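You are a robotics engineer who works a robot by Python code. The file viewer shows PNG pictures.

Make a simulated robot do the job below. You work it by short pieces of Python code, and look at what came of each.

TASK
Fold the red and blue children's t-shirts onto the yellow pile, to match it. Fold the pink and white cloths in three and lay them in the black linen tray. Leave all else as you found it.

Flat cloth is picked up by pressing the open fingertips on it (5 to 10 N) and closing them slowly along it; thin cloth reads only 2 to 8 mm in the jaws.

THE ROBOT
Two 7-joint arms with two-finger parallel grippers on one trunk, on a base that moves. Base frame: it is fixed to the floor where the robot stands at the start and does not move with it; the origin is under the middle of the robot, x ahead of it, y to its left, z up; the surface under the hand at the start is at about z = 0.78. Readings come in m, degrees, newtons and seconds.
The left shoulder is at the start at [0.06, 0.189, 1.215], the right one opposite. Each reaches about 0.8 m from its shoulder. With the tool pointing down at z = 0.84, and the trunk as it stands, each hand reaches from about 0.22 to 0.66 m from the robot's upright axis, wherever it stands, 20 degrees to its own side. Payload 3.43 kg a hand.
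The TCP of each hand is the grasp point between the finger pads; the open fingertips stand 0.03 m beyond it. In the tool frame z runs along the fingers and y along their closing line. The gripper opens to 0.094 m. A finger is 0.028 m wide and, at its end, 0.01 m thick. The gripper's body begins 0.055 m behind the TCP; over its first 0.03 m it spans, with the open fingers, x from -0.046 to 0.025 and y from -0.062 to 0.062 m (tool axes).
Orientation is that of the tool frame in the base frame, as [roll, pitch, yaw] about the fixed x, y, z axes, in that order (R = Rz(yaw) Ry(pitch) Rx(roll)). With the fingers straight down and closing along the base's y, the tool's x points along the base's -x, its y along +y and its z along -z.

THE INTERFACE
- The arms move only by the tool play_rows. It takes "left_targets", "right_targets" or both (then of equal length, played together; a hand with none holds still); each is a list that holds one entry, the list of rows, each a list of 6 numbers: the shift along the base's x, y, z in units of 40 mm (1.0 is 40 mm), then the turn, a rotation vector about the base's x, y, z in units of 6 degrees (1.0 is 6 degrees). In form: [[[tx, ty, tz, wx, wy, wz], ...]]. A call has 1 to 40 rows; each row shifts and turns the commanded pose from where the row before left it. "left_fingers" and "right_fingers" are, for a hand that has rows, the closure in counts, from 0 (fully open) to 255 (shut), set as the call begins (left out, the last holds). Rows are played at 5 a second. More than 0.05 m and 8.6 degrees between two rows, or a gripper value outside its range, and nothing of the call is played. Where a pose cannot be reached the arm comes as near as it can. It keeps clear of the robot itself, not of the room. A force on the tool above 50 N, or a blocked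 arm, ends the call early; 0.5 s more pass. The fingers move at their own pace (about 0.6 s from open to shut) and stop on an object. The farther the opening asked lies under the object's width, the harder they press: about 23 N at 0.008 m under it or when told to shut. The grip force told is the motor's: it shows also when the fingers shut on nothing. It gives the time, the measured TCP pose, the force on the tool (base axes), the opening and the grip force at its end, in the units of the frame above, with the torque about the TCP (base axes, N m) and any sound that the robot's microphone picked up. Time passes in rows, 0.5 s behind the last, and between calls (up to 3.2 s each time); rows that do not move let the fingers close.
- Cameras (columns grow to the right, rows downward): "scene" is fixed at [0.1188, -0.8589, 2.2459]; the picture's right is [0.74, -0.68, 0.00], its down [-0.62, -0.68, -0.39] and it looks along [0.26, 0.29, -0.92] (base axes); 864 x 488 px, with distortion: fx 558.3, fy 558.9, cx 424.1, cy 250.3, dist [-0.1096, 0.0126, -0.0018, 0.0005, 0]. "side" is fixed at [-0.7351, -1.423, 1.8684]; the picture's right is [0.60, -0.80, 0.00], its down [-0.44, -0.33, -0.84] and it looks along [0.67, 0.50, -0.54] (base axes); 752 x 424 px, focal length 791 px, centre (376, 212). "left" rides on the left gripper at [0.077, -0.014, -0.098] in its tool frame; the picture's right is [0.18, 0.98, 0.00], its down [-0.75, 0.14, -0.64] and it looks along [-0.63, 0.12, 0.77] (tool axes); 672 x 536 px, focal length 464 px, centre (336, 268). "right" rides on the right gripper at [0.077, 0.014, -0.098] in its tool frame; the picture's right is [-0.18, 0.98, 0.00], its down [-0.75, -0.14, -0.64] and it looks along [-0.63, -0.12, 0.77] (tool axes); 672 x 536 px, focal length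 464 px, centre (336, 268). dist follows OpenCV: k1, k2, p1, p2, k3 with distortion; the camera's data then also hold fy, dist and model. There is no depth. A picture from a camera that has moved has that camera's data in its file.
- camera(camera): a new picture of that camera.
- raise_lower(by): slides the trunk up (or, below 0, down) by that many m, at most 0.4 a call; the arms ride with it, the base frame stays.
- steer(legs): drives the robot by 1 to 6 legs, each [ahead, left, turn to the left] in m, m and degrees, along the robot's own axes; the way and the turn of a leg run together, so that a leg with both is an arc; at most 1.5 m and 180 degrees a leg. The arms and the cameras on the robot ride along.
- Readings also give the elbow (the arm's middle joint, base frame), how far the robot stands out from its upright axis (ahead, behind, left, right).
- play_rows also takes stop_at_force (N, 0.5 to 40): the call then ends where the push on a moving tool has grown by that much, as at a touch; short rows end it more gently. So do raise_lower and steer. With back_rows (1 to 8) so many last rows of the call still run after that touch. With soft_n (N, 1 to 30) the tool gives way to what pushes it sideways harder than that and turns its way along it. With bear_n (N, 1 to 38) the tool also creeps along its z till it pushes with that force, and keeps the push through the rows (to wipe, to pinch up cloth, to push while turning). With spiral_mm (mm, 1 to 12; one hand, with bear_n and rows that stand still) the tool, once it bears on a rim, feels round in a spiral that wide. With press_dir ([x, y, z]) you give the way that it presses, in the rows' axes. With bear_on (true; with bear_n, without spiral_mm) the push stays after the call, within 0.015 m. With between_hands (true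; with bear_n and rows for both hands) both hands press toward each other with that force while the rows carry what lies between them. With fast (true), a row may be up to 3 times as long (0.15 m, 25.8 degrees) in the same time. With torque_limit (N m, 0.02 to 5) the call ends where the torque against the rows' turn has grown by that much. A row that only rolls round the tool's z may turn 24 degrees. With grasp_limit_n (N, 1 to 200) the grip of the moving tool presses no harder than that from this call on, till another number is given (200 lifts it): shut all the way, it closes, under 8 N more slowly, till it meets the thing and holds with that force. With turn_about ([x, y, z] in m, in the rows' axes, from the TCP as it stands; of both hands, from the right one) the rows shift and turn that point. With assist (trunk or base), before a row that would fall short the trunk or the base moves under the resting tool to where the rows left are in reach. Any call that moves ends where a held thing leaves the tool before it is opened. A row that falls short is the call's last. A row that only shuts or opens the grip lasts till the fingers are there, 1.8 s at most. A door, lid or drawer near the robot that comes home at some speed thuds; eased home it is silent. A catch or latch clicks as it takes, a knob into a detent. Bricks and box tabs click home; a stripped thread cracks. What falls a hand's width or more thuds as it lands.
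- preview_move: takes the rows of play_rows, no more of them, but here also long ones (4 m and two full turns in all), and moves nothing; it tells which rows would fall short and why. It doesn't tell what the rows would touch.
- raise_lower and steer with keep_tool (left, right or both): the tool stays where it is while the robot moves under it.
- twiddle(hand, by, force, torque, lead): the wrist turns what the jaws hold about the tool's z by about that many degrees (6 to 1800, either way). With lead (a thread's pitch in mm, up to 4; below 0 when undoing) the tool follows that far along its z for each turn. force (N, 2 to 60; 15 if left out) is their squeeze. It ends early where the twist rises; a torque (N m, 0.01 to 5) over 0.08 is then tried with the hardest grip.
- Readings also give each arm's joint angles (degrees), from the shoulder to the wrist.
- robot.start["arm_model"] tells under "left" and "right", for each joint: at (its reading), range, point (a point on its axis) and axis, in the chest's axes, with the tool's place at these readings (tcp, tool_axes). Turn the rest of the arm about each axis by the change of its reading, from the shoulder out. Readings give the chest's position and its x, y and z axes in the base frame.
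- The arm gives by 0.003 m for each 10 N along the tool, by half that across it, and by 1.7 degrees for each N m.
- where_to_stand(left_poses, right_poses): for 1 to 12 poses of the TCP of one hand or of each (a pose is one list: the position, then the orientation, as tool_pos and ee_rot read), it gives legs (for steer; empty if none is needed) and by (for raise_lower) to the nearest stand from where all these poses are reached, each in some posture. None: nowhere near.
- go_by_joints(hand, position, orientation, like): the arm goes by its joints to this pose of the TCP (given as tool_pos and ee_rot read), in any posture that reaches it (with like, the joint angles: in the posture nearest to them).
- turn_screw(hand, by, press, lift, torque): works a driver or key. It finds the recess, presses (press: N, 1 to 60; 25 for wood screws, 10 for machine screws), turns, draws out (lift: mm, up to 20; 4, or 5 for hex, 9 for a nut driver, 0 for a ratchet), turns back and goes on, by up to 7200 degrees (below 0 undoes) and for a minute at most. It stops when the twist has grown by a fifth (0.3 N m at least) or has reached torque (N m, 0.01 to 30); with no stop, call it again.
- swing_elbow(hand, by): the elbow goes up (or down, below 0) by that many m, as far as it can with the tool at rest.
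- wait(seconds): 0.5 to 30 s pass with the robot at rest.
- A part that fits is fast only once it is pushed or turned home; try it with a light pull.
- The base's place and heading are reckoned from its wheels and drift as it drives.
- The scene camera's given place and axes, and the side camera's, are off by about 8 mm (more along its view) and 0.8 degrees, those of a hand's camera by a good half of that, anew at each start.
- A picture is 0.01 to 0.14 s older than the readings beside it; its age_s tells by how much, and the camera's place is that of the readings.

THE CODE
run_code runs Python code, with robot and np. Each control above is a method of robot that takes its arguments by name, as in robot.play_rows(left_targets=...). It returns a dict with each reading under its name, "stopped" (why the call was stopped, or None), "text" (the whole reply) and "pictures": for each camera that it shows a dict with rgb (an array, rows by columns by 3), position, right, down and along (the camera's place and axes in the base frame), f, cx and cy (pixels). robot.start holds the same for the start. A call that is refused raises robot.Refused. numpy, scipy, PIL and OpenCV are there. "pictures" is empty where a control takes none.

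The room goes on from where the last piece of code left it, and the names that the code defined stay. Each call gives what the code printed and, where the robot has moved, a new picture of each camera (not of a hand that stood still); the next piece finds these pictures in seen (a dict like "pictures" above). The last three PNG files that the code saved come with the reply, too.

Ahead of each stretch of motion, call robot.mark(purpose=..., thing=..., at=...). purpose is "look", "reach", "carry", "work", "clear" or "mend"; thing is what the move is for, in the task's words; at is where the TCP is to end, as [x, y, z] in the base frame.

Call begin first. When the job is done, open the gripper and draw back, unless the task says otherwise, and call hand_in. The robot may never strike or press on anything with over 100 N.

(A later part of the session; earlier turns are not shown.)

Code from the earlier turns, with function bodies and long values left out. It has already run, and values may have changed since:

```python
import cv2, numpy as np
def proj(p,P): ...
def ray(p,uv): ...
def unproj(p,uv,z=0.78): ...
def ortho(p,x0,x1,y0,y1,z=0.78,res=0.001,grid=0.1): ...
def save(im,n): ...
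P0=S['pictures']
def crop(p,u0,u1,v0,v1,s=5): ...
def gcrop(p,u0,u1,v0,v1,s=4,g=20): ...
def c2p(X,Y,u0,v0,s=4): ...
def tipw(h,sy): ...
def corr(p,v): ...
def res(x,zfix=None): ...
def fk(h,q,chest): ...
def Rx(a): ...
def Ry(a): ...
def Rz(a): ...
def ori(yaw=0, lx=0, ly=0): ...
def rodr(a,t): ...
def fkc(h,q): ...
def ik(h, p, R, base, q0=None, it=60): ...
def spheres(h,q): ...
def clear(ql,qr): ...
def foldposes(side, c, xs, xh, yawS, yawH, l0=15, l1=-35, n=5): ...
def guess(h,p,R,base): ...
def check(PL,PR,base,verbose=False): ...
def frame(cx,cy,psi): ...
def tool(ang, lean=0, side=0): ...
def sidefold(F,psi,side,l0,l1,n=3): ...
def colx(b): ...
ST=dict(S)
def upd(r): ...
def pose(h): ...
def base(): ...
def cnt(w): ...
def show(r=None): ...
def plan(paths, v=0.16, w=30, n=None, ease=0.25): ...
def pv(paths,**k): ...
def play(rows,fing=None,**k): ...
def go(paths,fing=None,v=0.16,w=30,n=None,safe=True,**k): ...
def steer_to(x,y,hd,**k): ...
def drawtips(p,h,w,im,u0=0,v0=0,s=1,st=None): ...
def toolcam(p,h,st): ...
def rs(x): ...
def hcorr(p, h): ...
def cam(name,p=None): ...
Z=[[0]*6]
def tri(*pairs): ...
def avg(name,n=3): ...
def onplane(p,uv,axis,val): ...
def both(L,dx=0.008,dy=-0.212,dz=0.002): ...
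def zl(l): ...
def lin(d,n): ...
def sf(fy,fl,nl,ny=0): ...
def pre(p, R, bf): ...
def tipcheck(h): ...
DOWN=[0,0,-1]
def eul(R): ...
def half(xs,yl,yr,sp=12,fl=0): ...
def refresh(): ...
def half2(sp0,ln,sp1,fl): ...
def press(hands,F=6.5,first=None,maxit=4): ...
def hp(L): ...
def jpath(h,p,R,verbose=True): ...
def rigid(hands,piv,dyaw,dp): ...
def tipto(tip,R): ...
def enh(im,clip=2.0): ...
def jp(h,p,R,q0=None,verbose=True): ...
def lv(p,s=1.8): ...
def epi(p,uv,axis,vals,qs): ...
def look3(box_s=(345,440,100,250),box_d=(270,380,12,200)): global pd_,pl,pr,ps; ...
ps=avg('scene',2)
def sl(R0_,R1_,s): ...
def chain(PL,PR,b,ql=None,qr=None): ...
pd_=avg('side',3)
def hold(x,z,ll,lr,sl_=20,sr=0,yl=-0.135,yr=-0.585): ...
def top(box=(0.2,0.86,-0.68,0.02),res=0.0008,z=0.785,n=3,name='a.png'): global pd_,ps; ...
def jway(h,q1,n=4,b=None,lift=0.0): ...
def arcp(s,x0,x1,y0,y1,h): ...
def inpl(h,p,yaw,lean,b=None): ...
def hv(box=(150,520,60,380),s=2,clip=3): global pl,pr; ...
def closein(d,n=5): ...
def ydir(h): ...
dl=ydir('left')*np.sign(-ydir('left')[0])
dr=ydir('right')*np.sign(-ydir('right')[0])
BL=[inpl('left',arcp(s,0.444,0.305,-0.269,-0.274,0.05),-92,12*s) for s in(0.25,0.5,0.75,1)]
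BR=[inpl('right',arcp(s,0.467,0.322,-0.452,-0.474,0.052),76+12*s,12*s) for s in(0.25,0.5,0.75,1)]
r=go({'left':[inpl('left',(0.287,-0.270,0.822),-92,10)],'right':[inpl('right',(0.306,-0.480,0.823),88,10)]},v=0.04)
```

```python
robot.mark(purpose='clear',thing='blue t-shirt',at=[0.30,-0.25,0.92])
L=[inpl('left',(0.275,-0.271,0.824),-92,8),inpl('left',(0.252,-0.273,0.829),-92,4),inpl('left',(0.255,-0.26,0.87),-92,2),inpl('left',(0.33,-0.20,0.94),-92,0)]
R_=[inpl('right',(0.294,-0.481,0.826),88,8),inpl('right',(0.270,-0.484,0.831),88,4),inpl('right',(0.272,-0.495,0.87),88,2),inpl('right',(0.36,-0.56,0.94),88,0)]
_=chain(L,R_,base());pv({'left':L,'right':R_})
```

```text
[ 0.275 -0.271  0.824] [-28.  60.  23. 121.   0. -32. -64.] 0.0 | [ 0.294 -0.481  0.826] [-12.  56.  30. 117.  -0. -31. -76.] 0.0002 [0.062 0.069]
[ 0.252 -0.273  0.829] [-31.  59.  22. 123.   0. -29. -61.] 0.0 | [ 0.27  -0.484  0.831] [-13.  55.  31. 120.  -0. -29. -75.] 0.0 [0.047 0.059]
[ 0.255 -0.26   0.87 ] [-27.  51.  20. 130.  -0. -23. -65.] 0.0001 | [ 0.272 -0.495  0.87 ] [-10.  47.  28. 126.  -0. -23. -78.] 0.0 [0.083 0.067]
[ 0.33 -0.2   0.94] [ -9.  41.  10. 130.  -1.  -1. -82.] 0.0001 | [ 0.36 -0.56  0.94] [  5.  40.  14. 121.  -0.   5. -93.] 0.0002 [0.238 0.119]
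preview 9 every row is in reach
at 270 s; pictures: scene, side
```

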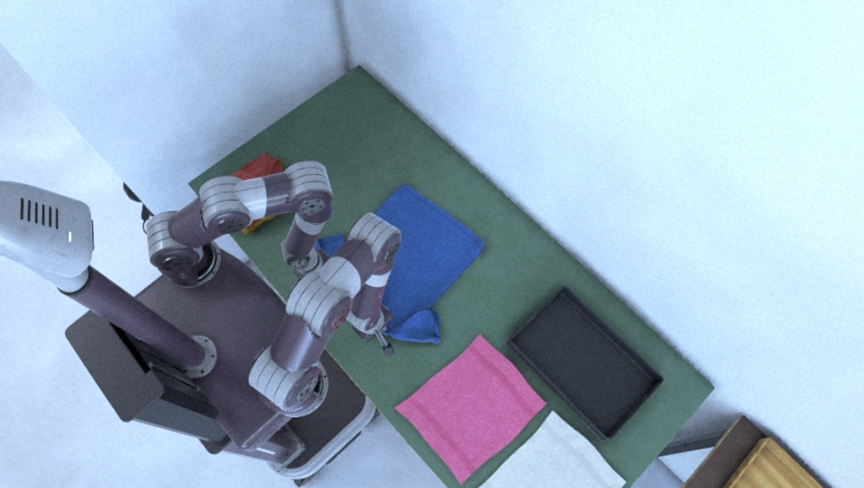

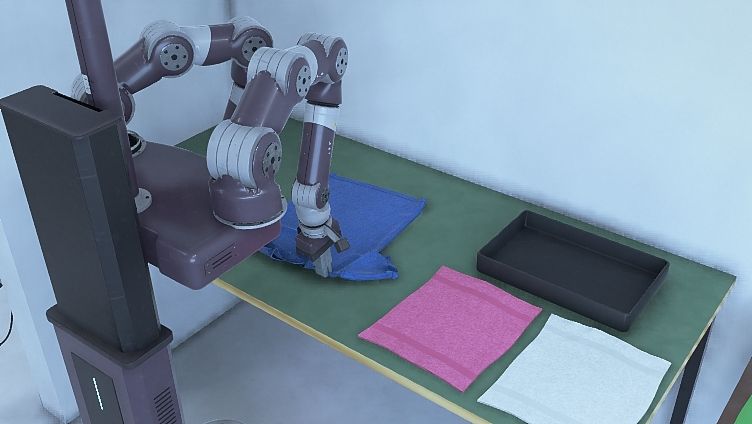

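```python
L[-1]=inpl('left',(0.37,-0.16,0.96),-92,0);R_[-1]=inpl('right',(0.40,-0.58,0.96),88,0)
r=go({'left':L[:2],'right':R_[:2]},{'left':cnt(0.034),'right':cnt(0.034)},v=0.05)
r=go({'left':L[2:],'right':R_[2:]},{'left':cnt(0.07),'right':cnt(0.07)},v=0.16);show(r)
top(name='b.png')
pl=cam('left');pr=cam('right')
save(np.hstack([enh(ortho(p,0.22,0.56,-0.65,-0.08,0.788,0.0007,0.05),3) for p in (pl,pr)]),'a.png')
```

```text
left [0.3705, -0.1596, 0.9593] [-179.9, 0.1, 88.1] F [-0.2, -0.3, 0.2] w 0.0703 0.0 q [-0.1, 45.3, -3.5, 131.3, 1.3, 6.9, -92.8]
right [0.4001, -0.5801, 0.9601] [-179.9, -0.2, -91.8] F [-0.1, 0.2, 0.0] w 0.0701 0.0 q [7.2, 37.7, 14.0, 113.7, -0.9, 14.3, -94.8]
base (-0.0046, -0.3449, -0.0, 1.2223) t 274.6
at 275 s; pictures: scene, right, left, side, b.png, a.png
```

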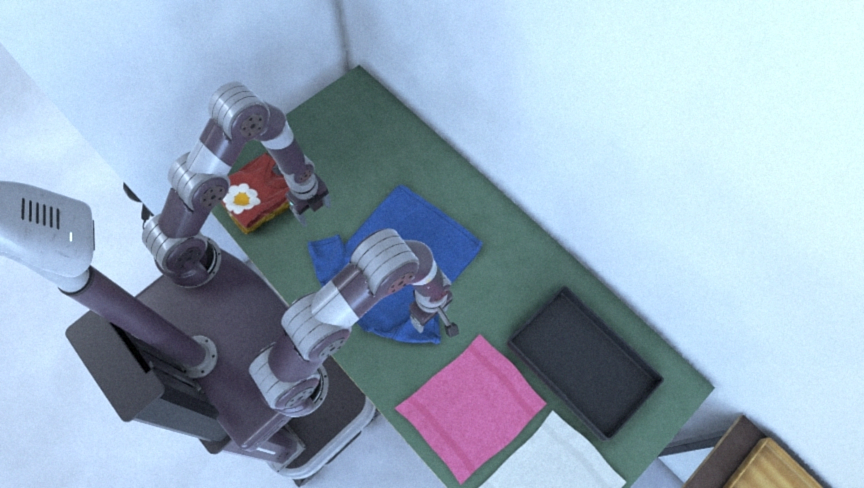

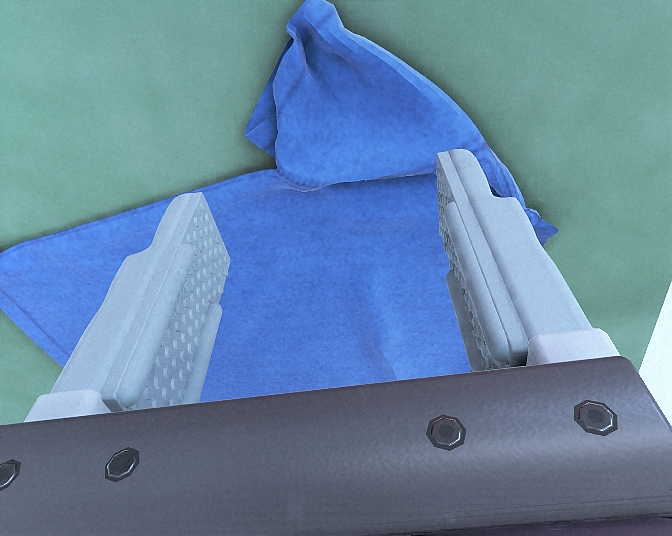

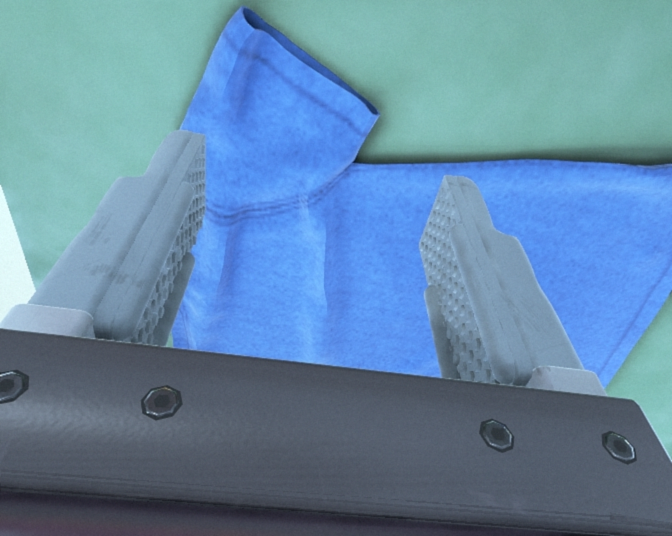

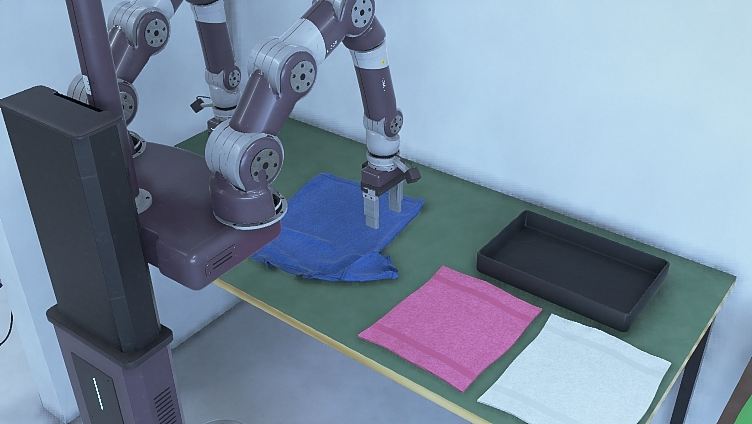

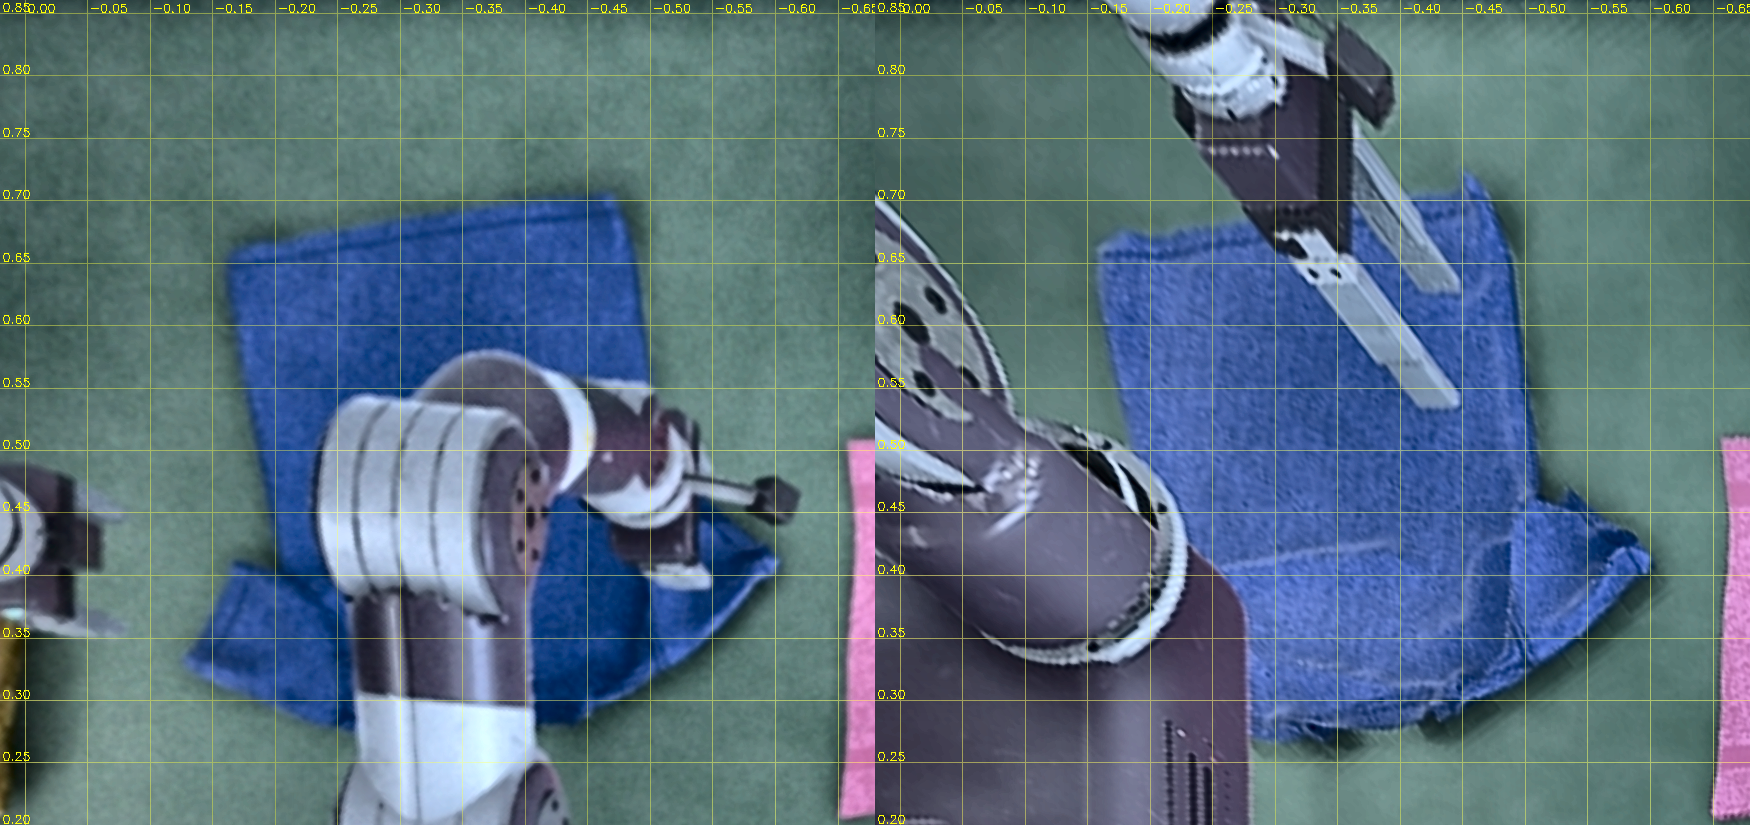

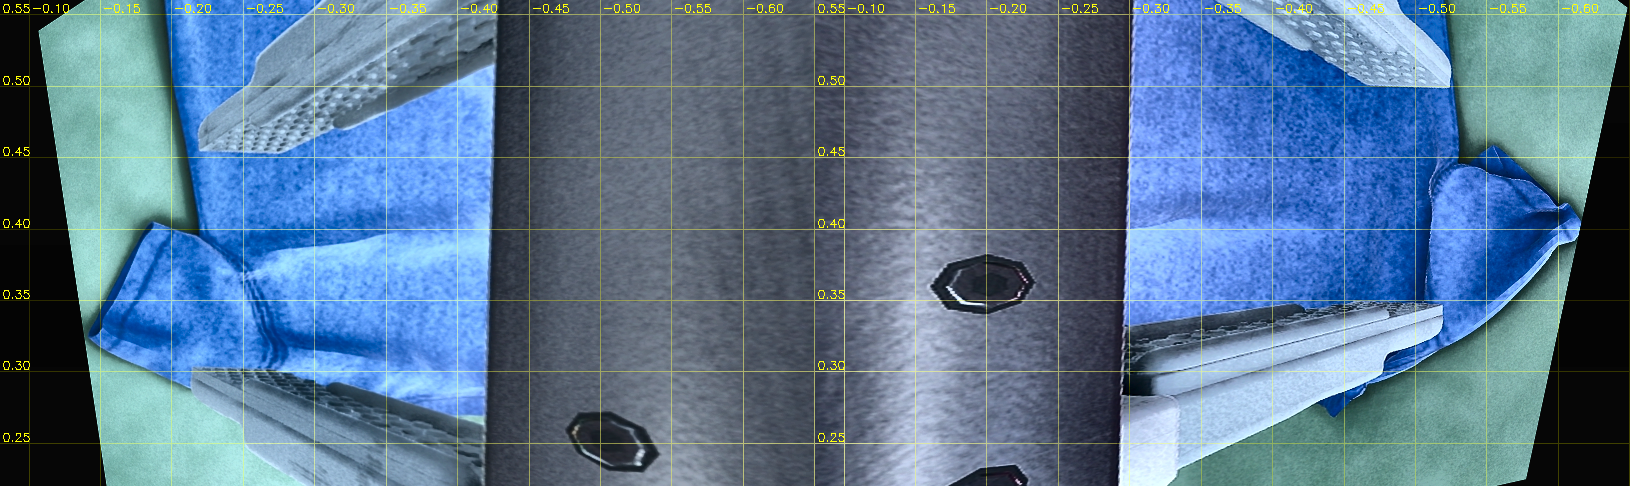

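```python
PH=8.5;O=np.array([0.680,-0.328])
def W(u,v,z): return np.r_[O+Rz(PH)[:2,:2]@[u,v],z]
def foldpaths(s,leanH=22,angH=0,vf=0.085,vh0=0.127,vs0=0.208,uh=-0.024,us=-0.312,al=(0.010,0.018),hs=0.095):
    vh1=2*vf-vh0+al[0];vs1=2*vf-vs0+al[1]
    RHm=tool(PH+angH,leanH);RS=tool(PH,0);H=[];S=[]
    for t in(0,0.2,0.4,0.6,0.8,1.0):
        a=np.pi*t;k=(1-np.cos(a))/2
        H.append(tipto(W(uh,s*(vh0+(vh1-vh0)*k),0.786+0.0132*np.sin(np.radians(leanH))+0.010*t+0.028*np.sin(a)),RHm))
        S.append(tipto(W(us,s*(vs0+(vs1-vs0)*k),0.784+0.016*t+hs*np.sin(a)),RS))
    return (H,S) if s>0 else (S,H)
def search(s,xs,ys,hds,zs,**k):
    PL,PR=foldpaths(s,**k);out=[]
    for x in xs:
        for y in ys:
            for hd in hds:
                for z in zs:
                    b=(x,y,hd,z)
                    if colx(b)>0.14: continue
                    e,d,db=check(PL[::2]+PL[-1:],PR[::2]+PR[-1:],b)
                    if e<0.002: out.append((min(d,db+0.02),b,d,db))
    out.sort(reverse=True);return out[:6]
for lean in(0,12,22):
    print(lean,search(1,(0.09,0.12,0.15),(-0.1,-0.16,-0.22),(-15,-25,-35),(1.16,1.22),leanH=lean,angH=0))
```

```text
0 [(0.031, (0.12, -0.1, -35, 1.16), 0.031, 0.022), (0.031, (0.09, -0.1, -35, 1.22), 0.031, 0.057), (0.031, (0.09, -0.1, -35, 1.16), 0.031, 0.035), (0.03, (0.15, -0.1, -35, 1.16), 0.031, 0.01), (0.028, (0.12, -0.1, -35, 1.22), 0.028, 0.035), (0.022, (0.15, -0.1, -35, 1.22), 0.022, 0.01)]
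12 [(0.026, (0.12, -0.1, -35, 1.16), 0.026, 0.022), (0.024, (0.09, -0.1, -35, 1.22), 0.024, 0.057), (0.023, (0.15, -0.1, -35, 1.16), 0.023, 0.01), (0.023, (0.09, -0.1, -35, 1.16), 0.023, 0.035), (0.022, (0.12, -0.1, -35, 1.22), 0.022, 0.035), (0.014, (0.09, -0.16, -35, 1.22), 0.014, 0.02)]
22 [(0.012, (0.09, -0.1, -35, 1.16), 0.012, 0.035), (0.011, (0.12, -0.1, -35, 1.16), 0.011, 0.022), (0.009, (0.09, -0.1, -35, 1.22), 0.009, 0.057), (0.008, (0.15, -0.1, -35, 1.16), 0.008, 0.01), (0.007, (0.09, -0.16, -35, 1.22), 0.007, 0.02), (0.006, (0.09, -0.16, -35, 1.16), 0.006, 0.019)]
at 275 s; pictures: none, as the robot has not moved
```

```python
def foldpaths(s,leanH=22,angH=0,sideH=0,vf=0.085,vh0=0.127,vs0=0.208,uh=-0.024,us=-0.312,al=(0.010,0.018),hs=0.095,RS=None):
    vh1=2*vf-vh0+al[0];vs1=2*vf-vs0+al[1]
    RHm=tool(PH+angH,leanH,sideH);RS=tool(PH,0) if RS is None else RS;H=[];S=[]
    for t in(0,0.2,0.4,0.6,0.8,1.0):
        a=np.pi*t;k=(1-np.cos(a))/2
        H.append(tipto(W(uh,s*(vh0+(vh1-vh0)*k),0.786+0.0132*np.sin(np.radians(leanH))+0.010*t+0.028*np.sin(a)),RHm))
        S.append(tipto(W(us,s*(vs0+(vs1-vs0)*k),0.784+0.016*t+hs*np.sin(a)),RS))
    return (H,S) if s>0 else (S,H)
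PL,PR=foldpaths(1,0);check(PL,PR,(0.1,-0.1,-35,1.18),True)
for lean,ang in((0,0),(10,-25),(25,-25)):
    print(lean,ang,search(1,(0.10,0.14),(-0.04,-0.1),(-30,-42),(1.18,),leanH=lean,angH=ang)[:3])
print()
for lean,ang in((0,0),(10,25),(25,25)):
    print(lean,ang,search(-1,(0.14,0.18),(-0.62,-0.68),(38,48),(1.18,),leanH=lean,angH=ang)[:3])
```

```text
[ 4. 58. 25. 72. -0. 25. 39.] [-57.  43.  38.  95.   1.   4.  13.] [0.    0.    0.031 0.047]
[ 3. 56. 24. 73. -0. 27. 40.] [-53.  32.  36. 103.   0.   8.   9.] [0.    0.    0.043 0.022]
[ 2. 56. 22. 71. -0. 30. 42.] [-43.  26.  35. 108.   0.  12.  -1.] [0.    0.    0.086 0.061]
[-0. 59. 20. 68. -0. 33. 44.] [-30.  26.  34. 106.   0.  14. -14.] [0.    0.    0.126 0.109]
[-2. 63. 18. 64. -0. 36. 45.] [-21.  33.  34. 100.   0.  13. -23.] [0.    0.    0.128 0.149]
[-2. 66. 17. 61. -0. 36. 46.] [-17.  43.  35.  92.   0.  10. -26.] [0.    0.    0.129 0.17 ]
0 0 [(0.05, (0.1, -0.04, -42, 1.18), 0.05, 0.069), (0.037, (0.14, -0.04, -30, 1.18), 0.037, 0.045), (0.036, (0.1, -0.04, -30, 1.18), 0.036, 0.065)]
10 -25 [(0.051, (0.1, -0.04, -42, 1.18), 0.051, 0.069), (0.034, (0.1, -0.1, -42, 1.18), 0.034, 0.037), (0.033, (0.1, -0.04, -30, 1.18), 0.033, 0.065)]
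25 -25 [(0.037, (0.1, -0.1, -42, 1.18), 0.037, 0.037), (0.025, (0.1, -0.04, -42, 1.18), 0.025, 0.069), (0.014, (0.1, -0.04, -30, 1.18), 0.014, 0.065)]

0 0 [(0.001, (0.14, -0.68, 38, 1.18), 0.001, 0.057), (-0.005, (0.14, -0.62, 38, 1.18), -0.005, 0.028)]
10 25 [(0.007, (0.14, -0.68, 38, 1.18), 0.007, 0.057), (0.004, (0.14, -0.62, 38, 1.18), 0.004, 0.028)]
25 25 [(0.009, (0.14, -0.62, 38, 1.18), 0.009, 0.028), (-0.008, (0.14, -0.68, 38, 1.18), -0.008, 0.057)]
at 275 s; pictures: none, as the robot has not moved
```

```python
def closest(ql,qr):
    A=spheres('left',ql);B=spheres('right',qr);D=(np.linalg.norm(A[:,None,:3]-B[None,:,:3],axis=2)-A[:,None,3]-B[None,:,3]);i,j=np.unravel_index(D.argmin(),D.shape);return np.round(A[i],3),np.round(B[j],3)
print(closest(np.array([4,58,25,72,0,25,39.]),np.array([-57,43,38,95,1,4,13.])))
for ls in(0,12):
  for lean,ang in((0,0),(15,-20)):
    print('L',ls,lean,ang,search(1,(0.08,0.12),(-0.05,-0.11),(-35,-45),(1.2,),leanH=lean,angH=ang,RS=tool(PH,ls))[:2])
for ls in(0,12):
  for lean,ang in((0,0),(15,20)):
    print('R',ls,lean,ang,search(-1,(0.09,0.12),(-0.62,-0.68,-0.74),(45,52),(1.2,),leanH=lean,angH=ang,RS=tool(PH,ls))[:2])
```

```text
(array([0.193, 0.199, 0.085, 0.06 , 1.   ]), array([0.228, 0.073, 0.024, 0.055, 3.   ]))
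L 0 0 0 [(0.05, (0.12, -0.05, -45, 1.2), 0.05, 0.053), (0.05, (0.08, -0.05, -45, 1.2), 0.05, 0.075)]
L 0 15 -20 [(0.05, (0.08, -0.05, -45, 1.2), 0.05, 0.075), (0.046, (0.12, -0.05, -45, 1.2), 0.046, 0.053)]
L 12 0 0 [(0.062, (0.08, -0.05, -45, 1.2), 0.062, 0.054), (0.055, (0.08, -0.05, -35, 1.2), 0.055, 0.061)]
L 12 15 -20 [(0.062, (0.08, -0.05, -45, 1.2), 0.062, 0.054), (0.05, (0.08, -0.05, -35, 1.2), 0.05, 0.061)]
R 0 0 0 [(0.01, (0.09, -0.68, 52, 1.2), 0.01, 0.067), (0.009, (0.12, -0.68, 45, 1.2), 0.009, 0.074)]
R 0 15 20 [(0.027, (0.09, -0.74, 52, 1.2), 0.027, 0.108), (0.025, (0.09, -0.68, 52, 1.2), 0.025, 0.067)]
R 12 0 0 [(0.049, (0.12, -0.68, 45, 1.2), 0.049, 0.03), (0.031, (0.09, -0.68, 45, 1.2), 0.031, 0.051)]
R 12 15 20 [(0.051, (0.09, -0.74, 45, 1.2), 0.051, 0.086), (0.05, (0.12, -0.68, 45, 1.2), 0.056, 0.03)]
at 275 s; pictures: none, as the robot has not moved
```

```python
print({k:v for k,v in ST.items() if 'stand' in k or 'reach' in k or 'out' in k})
print([k for k in ST])
print(robot.start['text'][:1800])
save(P0['scene']['rgb'] if 'scene' in P0 else ps['rgb'],'a.png')
save(ortho(cam('scene'),-0.6,0.5,-0.9,0.5,0.25,0.002),'b.png')
```

```text
{'stands out': [0.45, 0.26, 0.29, 0.34], "left joints allow a turn about the tool's z of": [80.0, -270.0], "right joints allow a turn about the tool's z of": [260.0, -70.0], 'left hand out of reach, approached as far as the arm can': 'row 1 (row 1: joint 3 at its end (1 is at the shoulder); short by 0.0 m and 0.0 degrees)'}
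['stopped', 'text', 'time_s', 'left_tool_pos', 'left_ee_rot', 'left_force', 'left_torque', 'left_gripper_width', 'left_grip_force', 'left_joint angles', 'left_elbow', 'right_tool_pos', 'right_ee_rot', 'right_force', 'right_torque', 'right_gripper_width', 'right_grip_force', 'right_joint angles', 'right_elbow', 'trunk travel left (down, up)', 'robot x, y, heading', 'stands out', 'chest position', 'chest axes', 'pictures', 'arm_model', "left joints allow a turn about the tool's z of", "right joints allow a turn about the tool's z of", 'left_mean force', 'right_mean force', 'taken', 'left hand out of reach, approached as far as the arm can']
time_s: 0.0
left_tool_pos: [0.4302, 0.0965, 0.9994]
left_ee_rot: [-180.0, -0.6, 179.9]
left_force: [0.0, 0.0, 0.0]
left_torque: [0.0, 0.0, 0.0]
left_gripper_width: 0.094
left_grip_force: 0.1
left_joint angles: [-13.9, 29.8, 20.8, 101.2, 0.3, 28.8, 13.5]
left_elbow: [0.277, 0.135, 1.4269]
right_tool_pos: [0.3147, -0.2713, 1.0408]
right_ee_rot: [-180.0, 0.3, -179.9]
right_force: [0.0, 0.0, 0.0]
right_torque: [0.0, 0.0, 0.0]
right_gripper_width: 0.094
right_grip_force: 0.1
right_joint angles: [18.0, -1.0, 38.5, 118.0, 0.2, 24.0, -18.3]
right_elbow: [0.1759, -0.226, 1.4789]
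trunk travel left (down, up): [-0.787, 0.203]
robot x, y, heading: [0.0007, -0.0001, 0.1]
stands out: [0.48, 0.23, 0.27, 0.33]
chest position: [0.0017, -0.0005, 1.215]
chest axes: [[1.0, 0.0, -0.0013], [0.0, 1.0, 0.0005], [0.0013, -0.0005, 1.0]]
at 275 s; pictures: a.png, b.png
```

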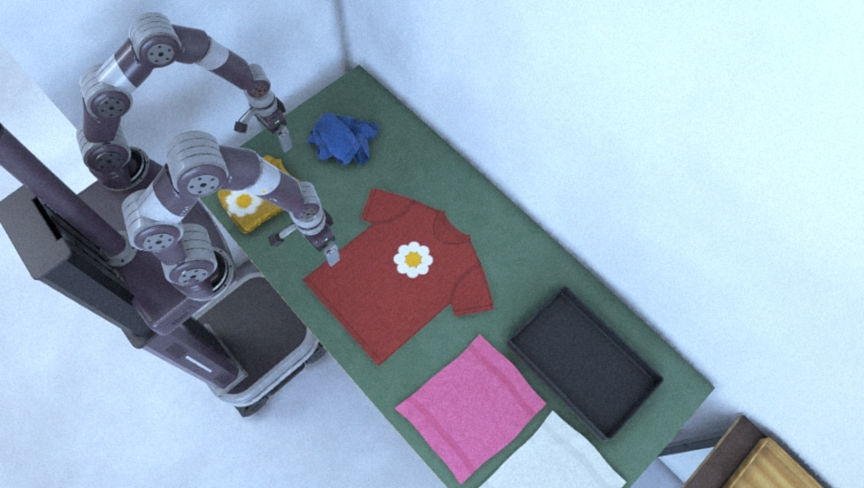

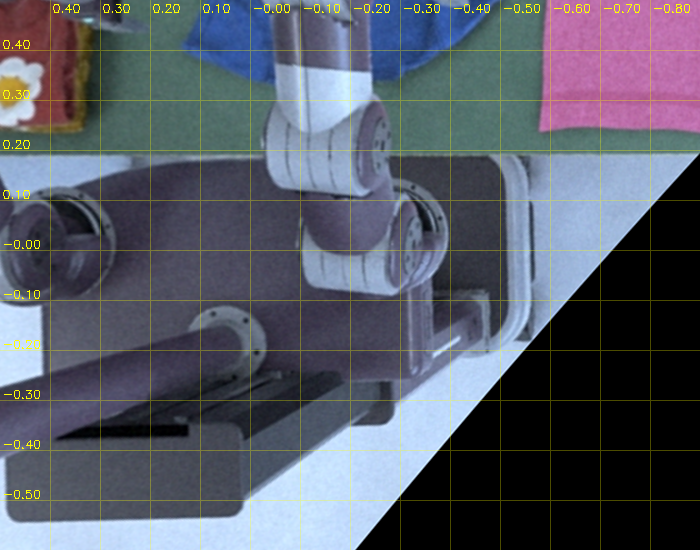

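```python
bf=(0.09,-0.08,-35,1.2223)
PL,PR=foldpaths(1,leanH=6,angH=0,RS=tool(PH,12));print(check(PL,PR,bf))
hL=(W(-0.05,0.142,0.90),PL[0][1]);hR=(W(-0.325,0.222,0.905),PR[0][1])
a=pre(*hL,bf);b=pre(*hR,bf);print(np.round(a[0],3),np.round(b[0],3))
q1,e=ik('left',*a,base(),[4,50,20,80,0,25,39]);q2,e2=ik('right',*b,base(),[-55,35,35,100,0,0,10]);print(np.round(q1),e,np.round(q2),e2,clear(q1,q2))
A=jway('left',q1,lift=0.02);B=jway('right',q2,lift=0.02)
_=chain(A,B,base());pv({'left':A,'right':B},v=0.2,w=40)
```

```text
(0.0, 0.046, 0.036)
[ 0.487 -0.141  0.9  ] [ 0.232 -0.272  0.905]
[ -0.  49.  24.  84. -13.  19.  56.] 3.3807239782696306e-05 [-57.  31.  41. 109.  13. -13.   1.] 0.00025672529452970934 (np.float64(0.037313729512721265), np.float64(0.01503087617395819))
[ 0.404 -0.157  0.958] [ -0.  49.  -6. 124.  -2.  12. -56.] 0.0001 | [ 0.393 -0.481  0.959] [ -8.  37.  15. 116.   3.   9. -72.] 0.0003 [0.201 0.181]
[ 0.435 -0.153  0.949] [ -0.  53.  -7. 118.  -5.  14. -19.] 0.0002 | [ 0.358 -0.392  0.95 ] [-25.  39.  13. 121.  12.   1. -53.] 0.0003 [0.13  0.147]
[ 0.463 -0.148  0.928] [ -0.  59.  -8. 111. -10.  15.  19.] 0.0002 | [ 0.302 -0.321  0.931] [-41.  29.  35. 111.  14.  -4. -28.] 0.0002 [0.084 0.078]
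[ 0.487 -0.141  0.9  ] [  0.  65.  -7. 104. -15.  15.  58.] 0.0002 | [ 0.232 -0.272  0.905] [-57.  26.  49. 104.  16. -10.  -2.] 0.0001 [0.036 0.015]
preview 19 every row is in reach
at 275 s; pictures: scene, side
```

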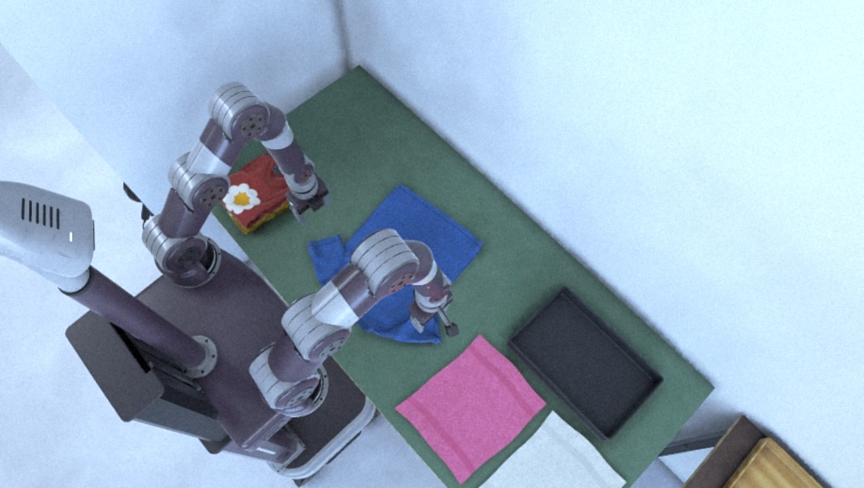

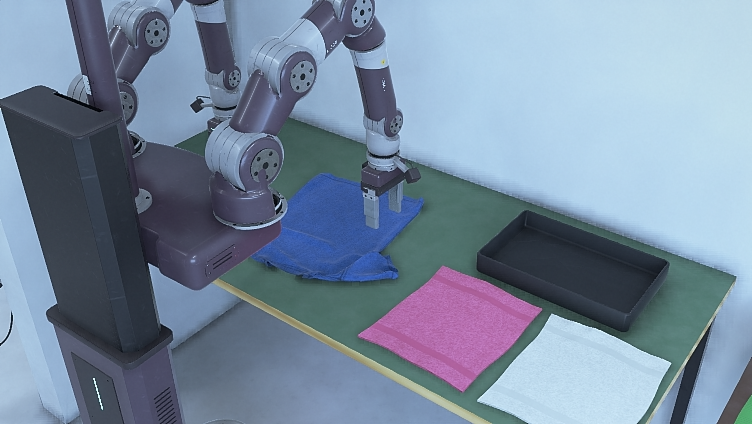

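```python
bf=(0.085,-0.07,-38,1.2223)
PL,PR=foldpaths(1,leanH=6,angH=0);print(check(PL,PR,bf))
hL=(W(-0.045,0.142,0.895),PL[0][1]);hR=(W(-0.32,0.21,0.895),PR[0][1])
a=pre(*hL,bf);b=pre(*hR,bf)
q1,e=ik('left',*a,base(),[4,50,20,80,0,25,39]);q2,e2=ik('right',*b,base(),[-55,35,35,100,0,0,10]);print(np.round(q1),e,np.round(q2),e2,clear(q1,q2))
A=jway('left',q1,lift=0.01);B=jway('right',q2,lift=0.01)
robot.mark(purpose='reach',thing='blue t-shirt',at=[float(x) for x in hR[0]])
r=go({'left':A,'right':B},{'left':cnt(0.038),'right':cnt(0.04)},v=0.2,w=40)
r=steer_to(*bf[:3]);show(r)
top(name='b.png')
pl=cam('left');pr=cam('right')
save(np.hstack([enh(ortho(pl,0.55,0.75,-0.28,-0.08,0.786,0.0004,0.02),2),enh(ortho(pr,0.27,0.47,-0.28,-0.08,0.786,0.0004,0.02),2)]),'a.png')
```

```text
(0.0, 0.037, 0.065)
[  3.  50.  24.  83. -13.  19.  55.] 3.3289738939745045e-05 [-53.  38.  35. 100.   0.   8.   7.] 0.00014498028688790916 (np.float64(0.03720562726907752), np.float64(0.03477681733835934))
left [0.6141, -0.19, 0.8962] [179.9, 6.1, -171.2] F [-0.2, -0.9, 0.1] w 0.0382 0.2 q [3.3, 61.5, -0.7, 100.5, -16.5, 14.9, 59.1]
right [0.3336, -0.1643, 0.8947] [-179.8, 0.1, -171.0] F [0.2, 0.0, 0.0] w 0.04 0.0 q [-54.3, 44.9, 21.4, 109.2, -3.4, 4.5, 10.7]
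base (0.0891, -0.0674, -38.1, 1.2222) t 282.0
at 282 s; pictures: scene, right, left, side, b.png, a.png
```

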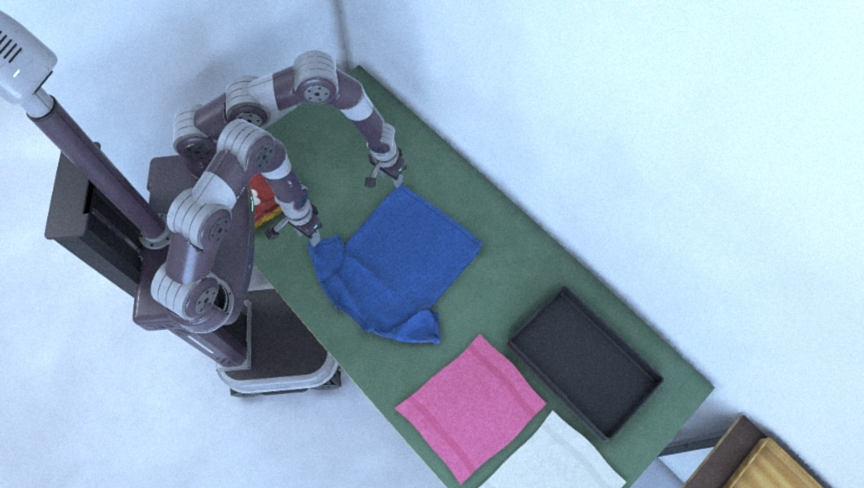

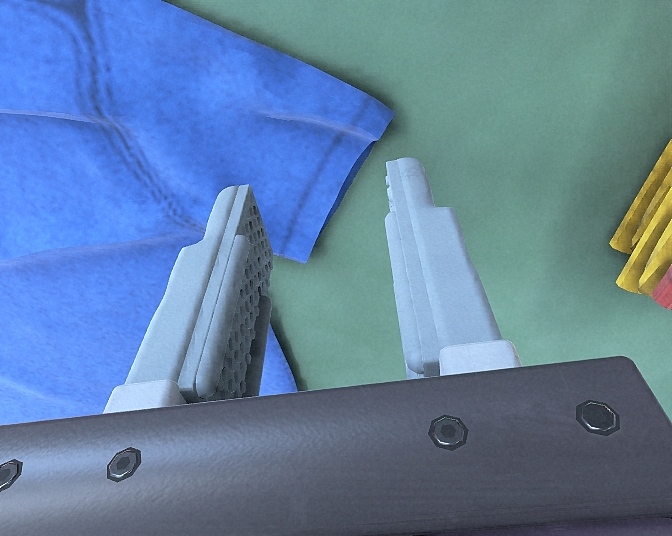

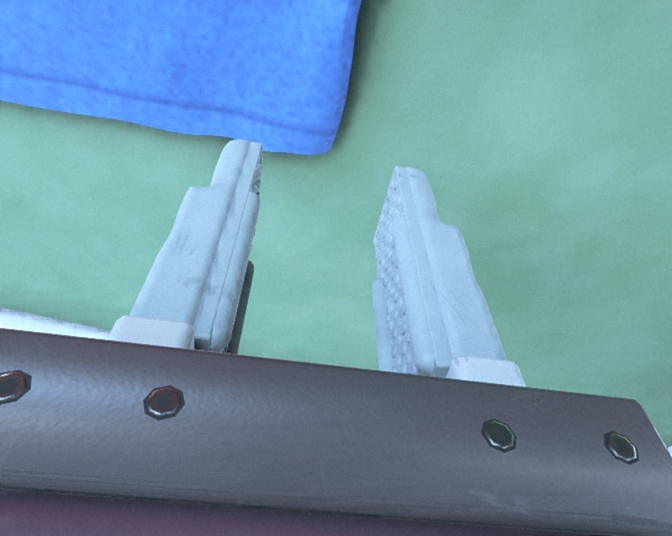

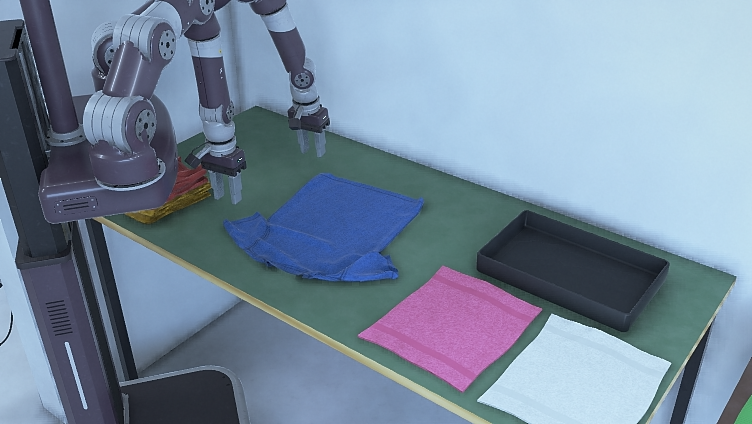

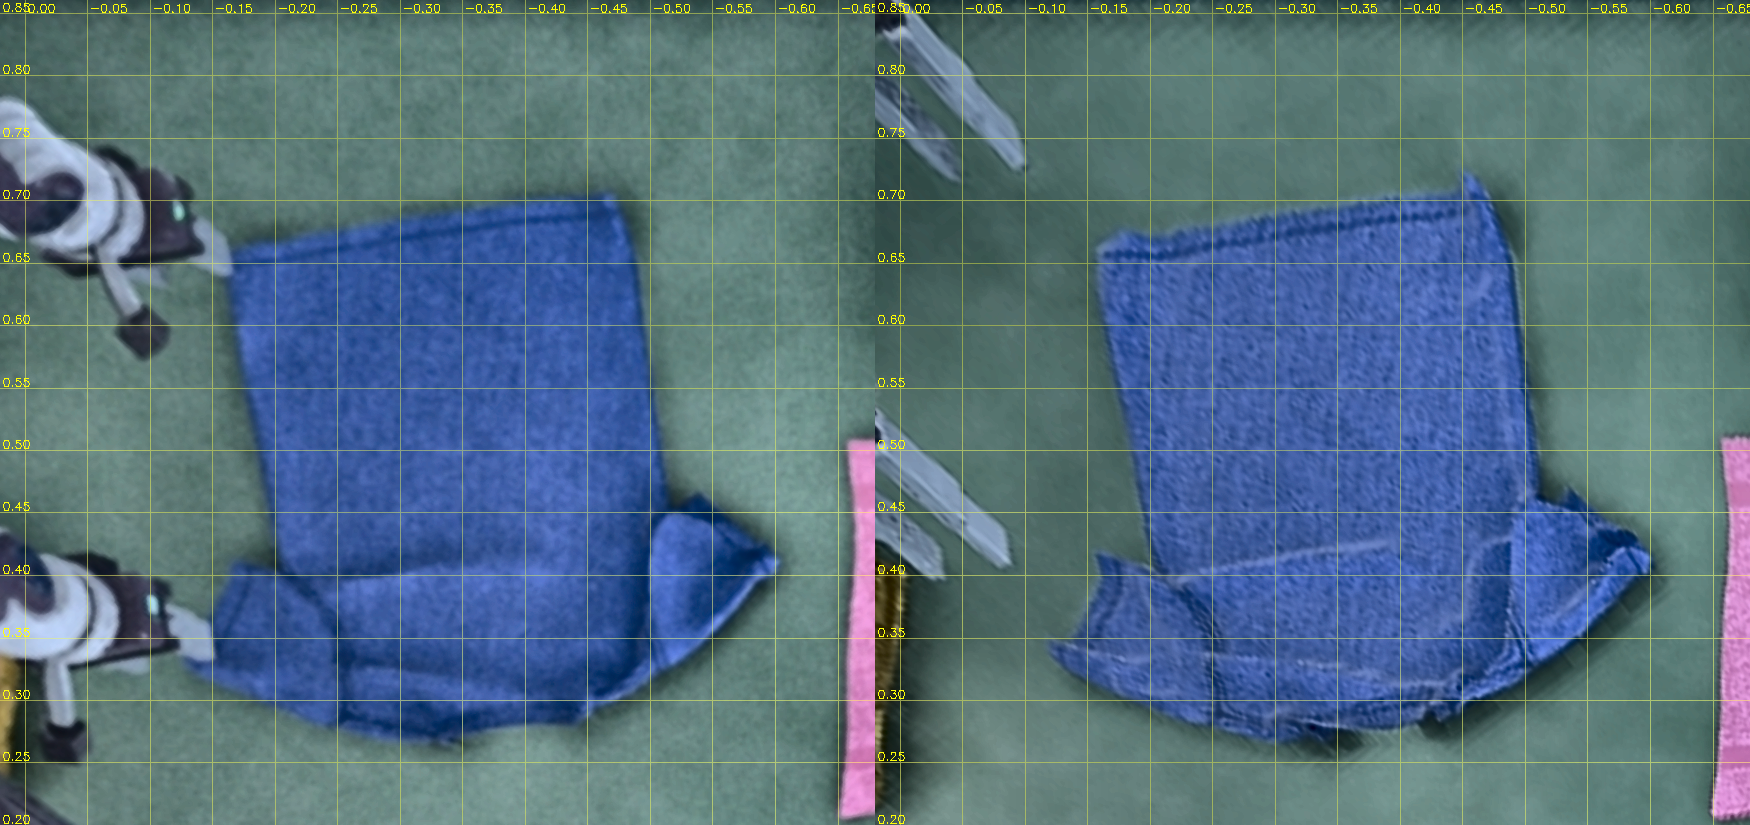

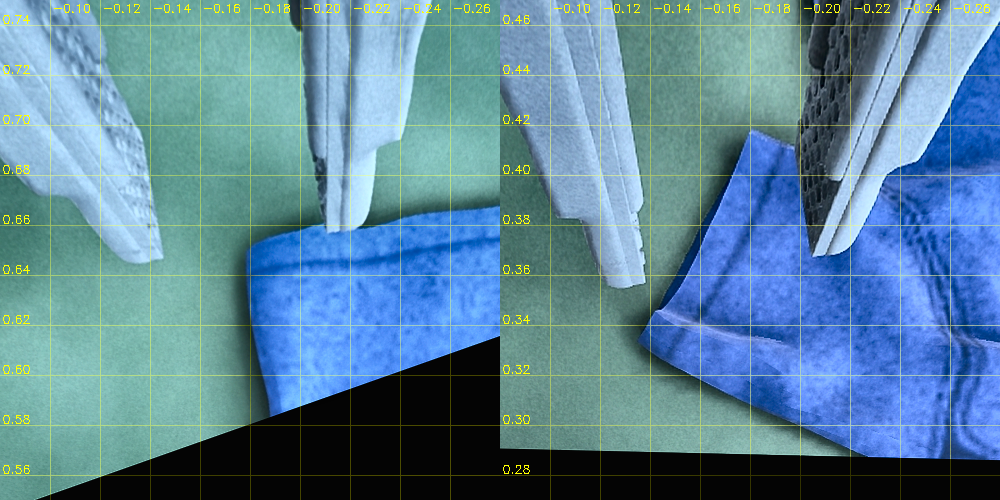

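```python
OH={'left':np.array([0.674,-0.334]),'right':np.array([0.686,-0.325])}
def Wh(h,u,v,z): return np.r_[OH[h]+Rz(PH)[:2,:2]@[u,v],z]
RHm=tool(PH,6);RS=tool(PH,0)
gl=tipto(Wh('left',-0.022,0.143,0.790),RHm);gr=tipto(Wh('right',-0.313,0.224,0.791),RS)
robot.mark(purpose='reach',thing='blue t-shirt',at=[float(x) for x in gr[0]])
r=go({'left':[(gl[0]+[-0.003,0,0.03],RHm),gl],'right':[(gr[0]+[0,0,0.03],RS),gr]},v=0.1)
r=play({'left':Z*6,'right':Z*6},bear_n=6.5,press_dir=DOWN);show(r);hv()
```

```text
left [0.6289, -0.1949, 0.8109] [-179.7, 5.8, -171.5] F [-0.9, -0.7, 5.5] w 0.0384 0.5 q [4.0, 76.3, 0.2, 86.2, -16.6, 13.3, 58.5]
right [0.3443, -0.1481, 0.8132] [-179.6, -0.2, -171.5] F [-0.5, -0.7, 6.1] w 0.0404 0.7 q [-56.3, 58.8, 25.1, 93.8, -8.1, 2.5, 17.9]
base (0.0892, -0.0673, -38.1, 1.2224) t 285.4
at 285 s; pictures: scene, right, left, side, a.png
```

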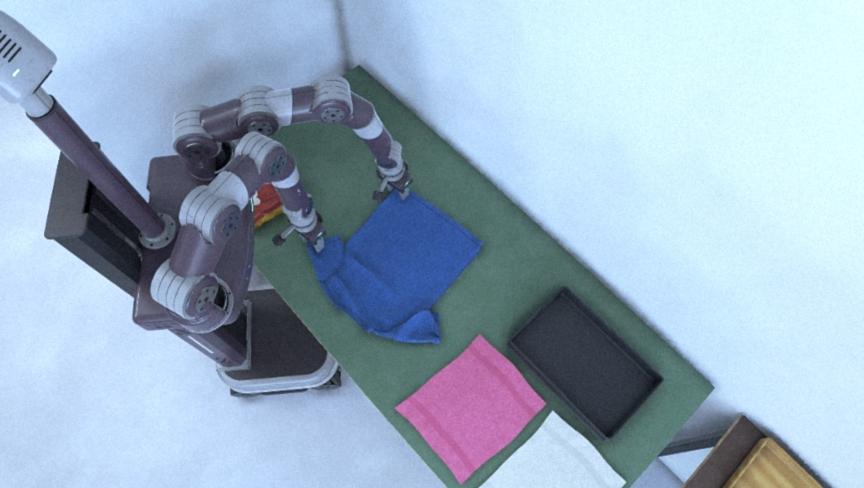

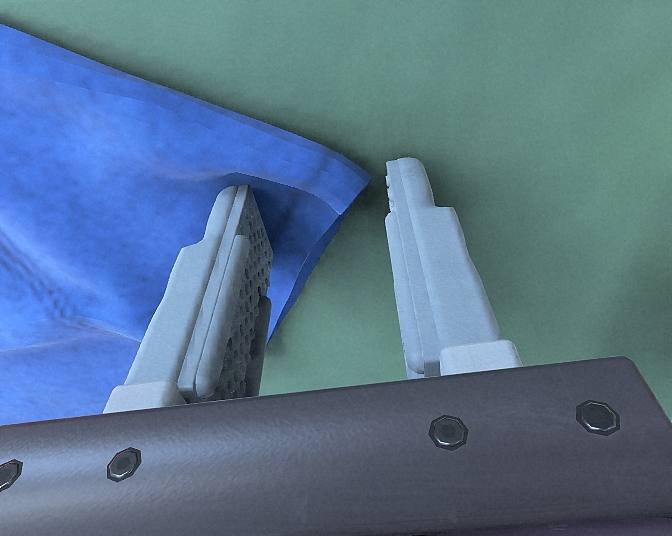

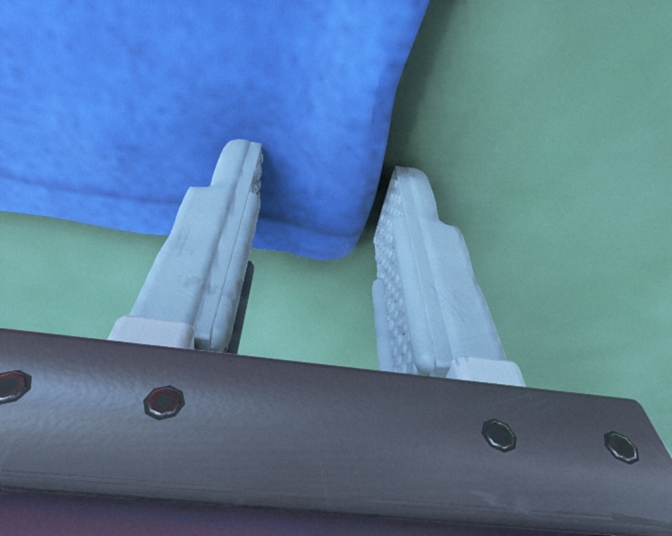

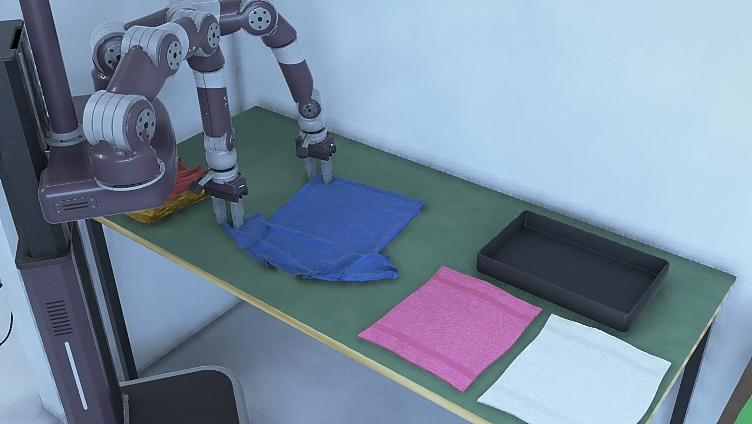

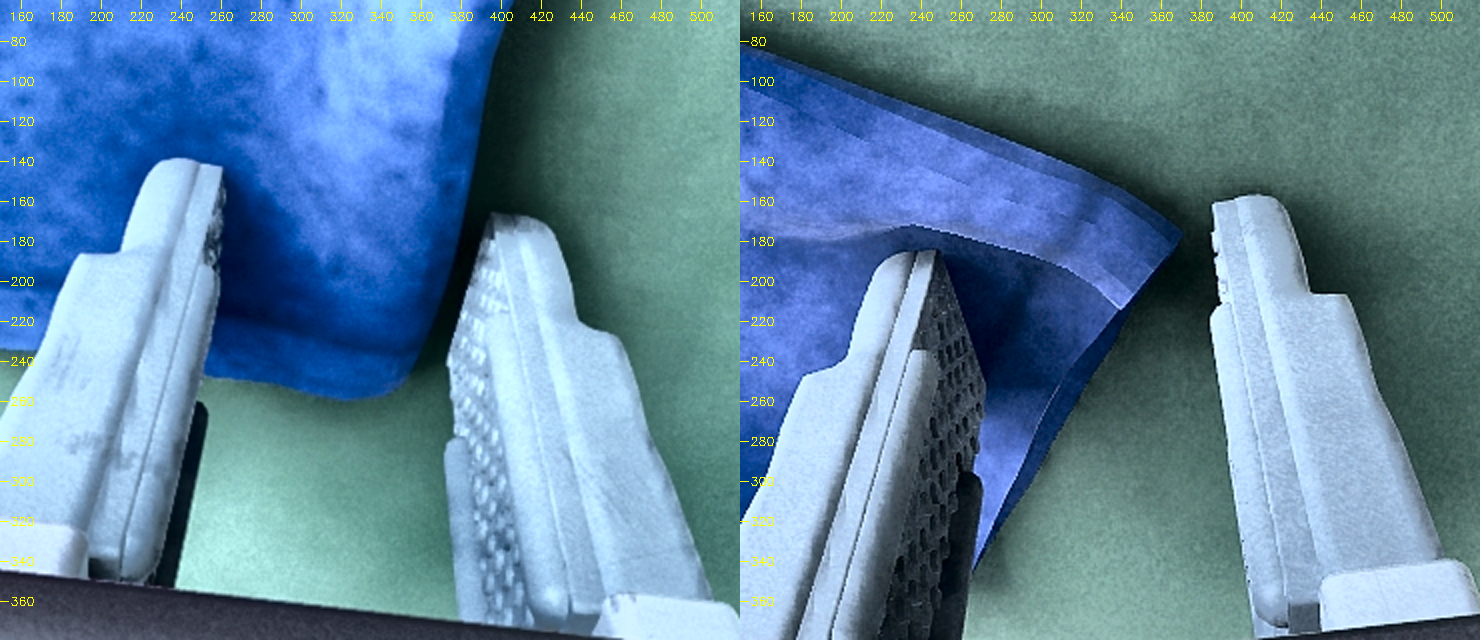

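```python
V=Rz(PH)@[0,1,0];U=Rz(PH)@[1,0,0]
r=closein({'left':-V*0.016,'right':-V*0.017},6);show(r)
def uvh(h):
    t,R=pose(h);tip=t+R@[0,0,0.03];return np.r_[Rz(PH)[:2,:2].T@(tip[:2]-OH[h]),tip[2]]
print(uvh('left'),uvh('right'))
def arcs(h,v1,z1,hh,R,du=0,n=5):
    u0,v0,z0=uvh(h);out=[]
    for t in np.linspace(0,1,n+1)[1:]:
        a=np.pi*t;k=(1-np.cos(a))/2
        out.append(tipto(Wh(h,u0+du*t,v0+(v1-v0)*k,z0+(z1-z0)*t+hh*np.sin(a)),R))
    return out
if min(ST['left_gripper_width'],ST['right_gripper_width'])>0.0012:
    A=arcs('left',0.053,0.795,0.026,RHm);B=arcs('right',-0.015,0.803,0.088,RS)
    robot.mark(purpose='work',thing='blue t-shirt',at=[float(x) for x in B[-1][0]])
    r=go({'left':A,'right':B},{'left':255,'right':255},v=0.11,grasp_limit_n=200);show(r)
def topS(name='b.png',z=0.786,box=(-0.47,0.05,-0.3,0.3),res=0.0007):
    # the fixed cameras' pictures in the shirt's own frame
    global ps,pd_
    ps=avg('scene',3);pd_=avg('side',3);o=[]
    for p in(ps,pd_):
        q=dict(p);Rt=Rz(PH).T;q['position']=Rt@(np.array(p['position'])-np.r_[OW,0])
        for k in('right','down','along'): q[k]=Rt@np.array(p[k])
        o.append(enh(ortho(q,*box,z,res,0.05)))
    save(np.hstack(o),name)
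OW=np.array([0.684,-0.316]);topS()
```

```text
left [0.6315, -0.2106, 0.8109] [-179.6, 5.8, -171.5] F [-0.8, 1.7, 8.1] w 0.0033 23.3 q [2.5, 77.8, -0.9, 83.3, -14.1, 15.8, 57.4]
right [0.3465, -0.1645, 0.8131] [-179.9, 0.3, -171.5] F [0.1, 2.7, 8.5] w 0.0027 23.3 q [-53.3, 59.1, 24.2, 95.5, -7.7, 0.9, 14.6]
base (0.0892, -0.0672, -38.1, 1.2223) t 286.7
[-0.02076188  0.12811702  0.78105431] [-0.3118904   0.20886598  0.78310046]
left [0.6424, -0.2859, 0.8223] [-180.0, 6.1, -171.6] F [-0.3, -0.4, 0.7] w 0.0034 23.0 q [-4.0, 83.9, -5.4, 68.8, -9.7, 28.9, 58.7]
right [0.3793, -0.3874, 0.8305] [-179.8, -0.5, -171.5] F [0.4, 0.3, 0.1] w 0.0027 22.9 q [-18.0, 61.2, 17.2, 91.3, -2.3, 10.5, -26.1]
base (0.0892, -0.0673, -38.1, 1.2224) t 290.6
at 291 s; pictures: scene, right, left, side, b.png
```

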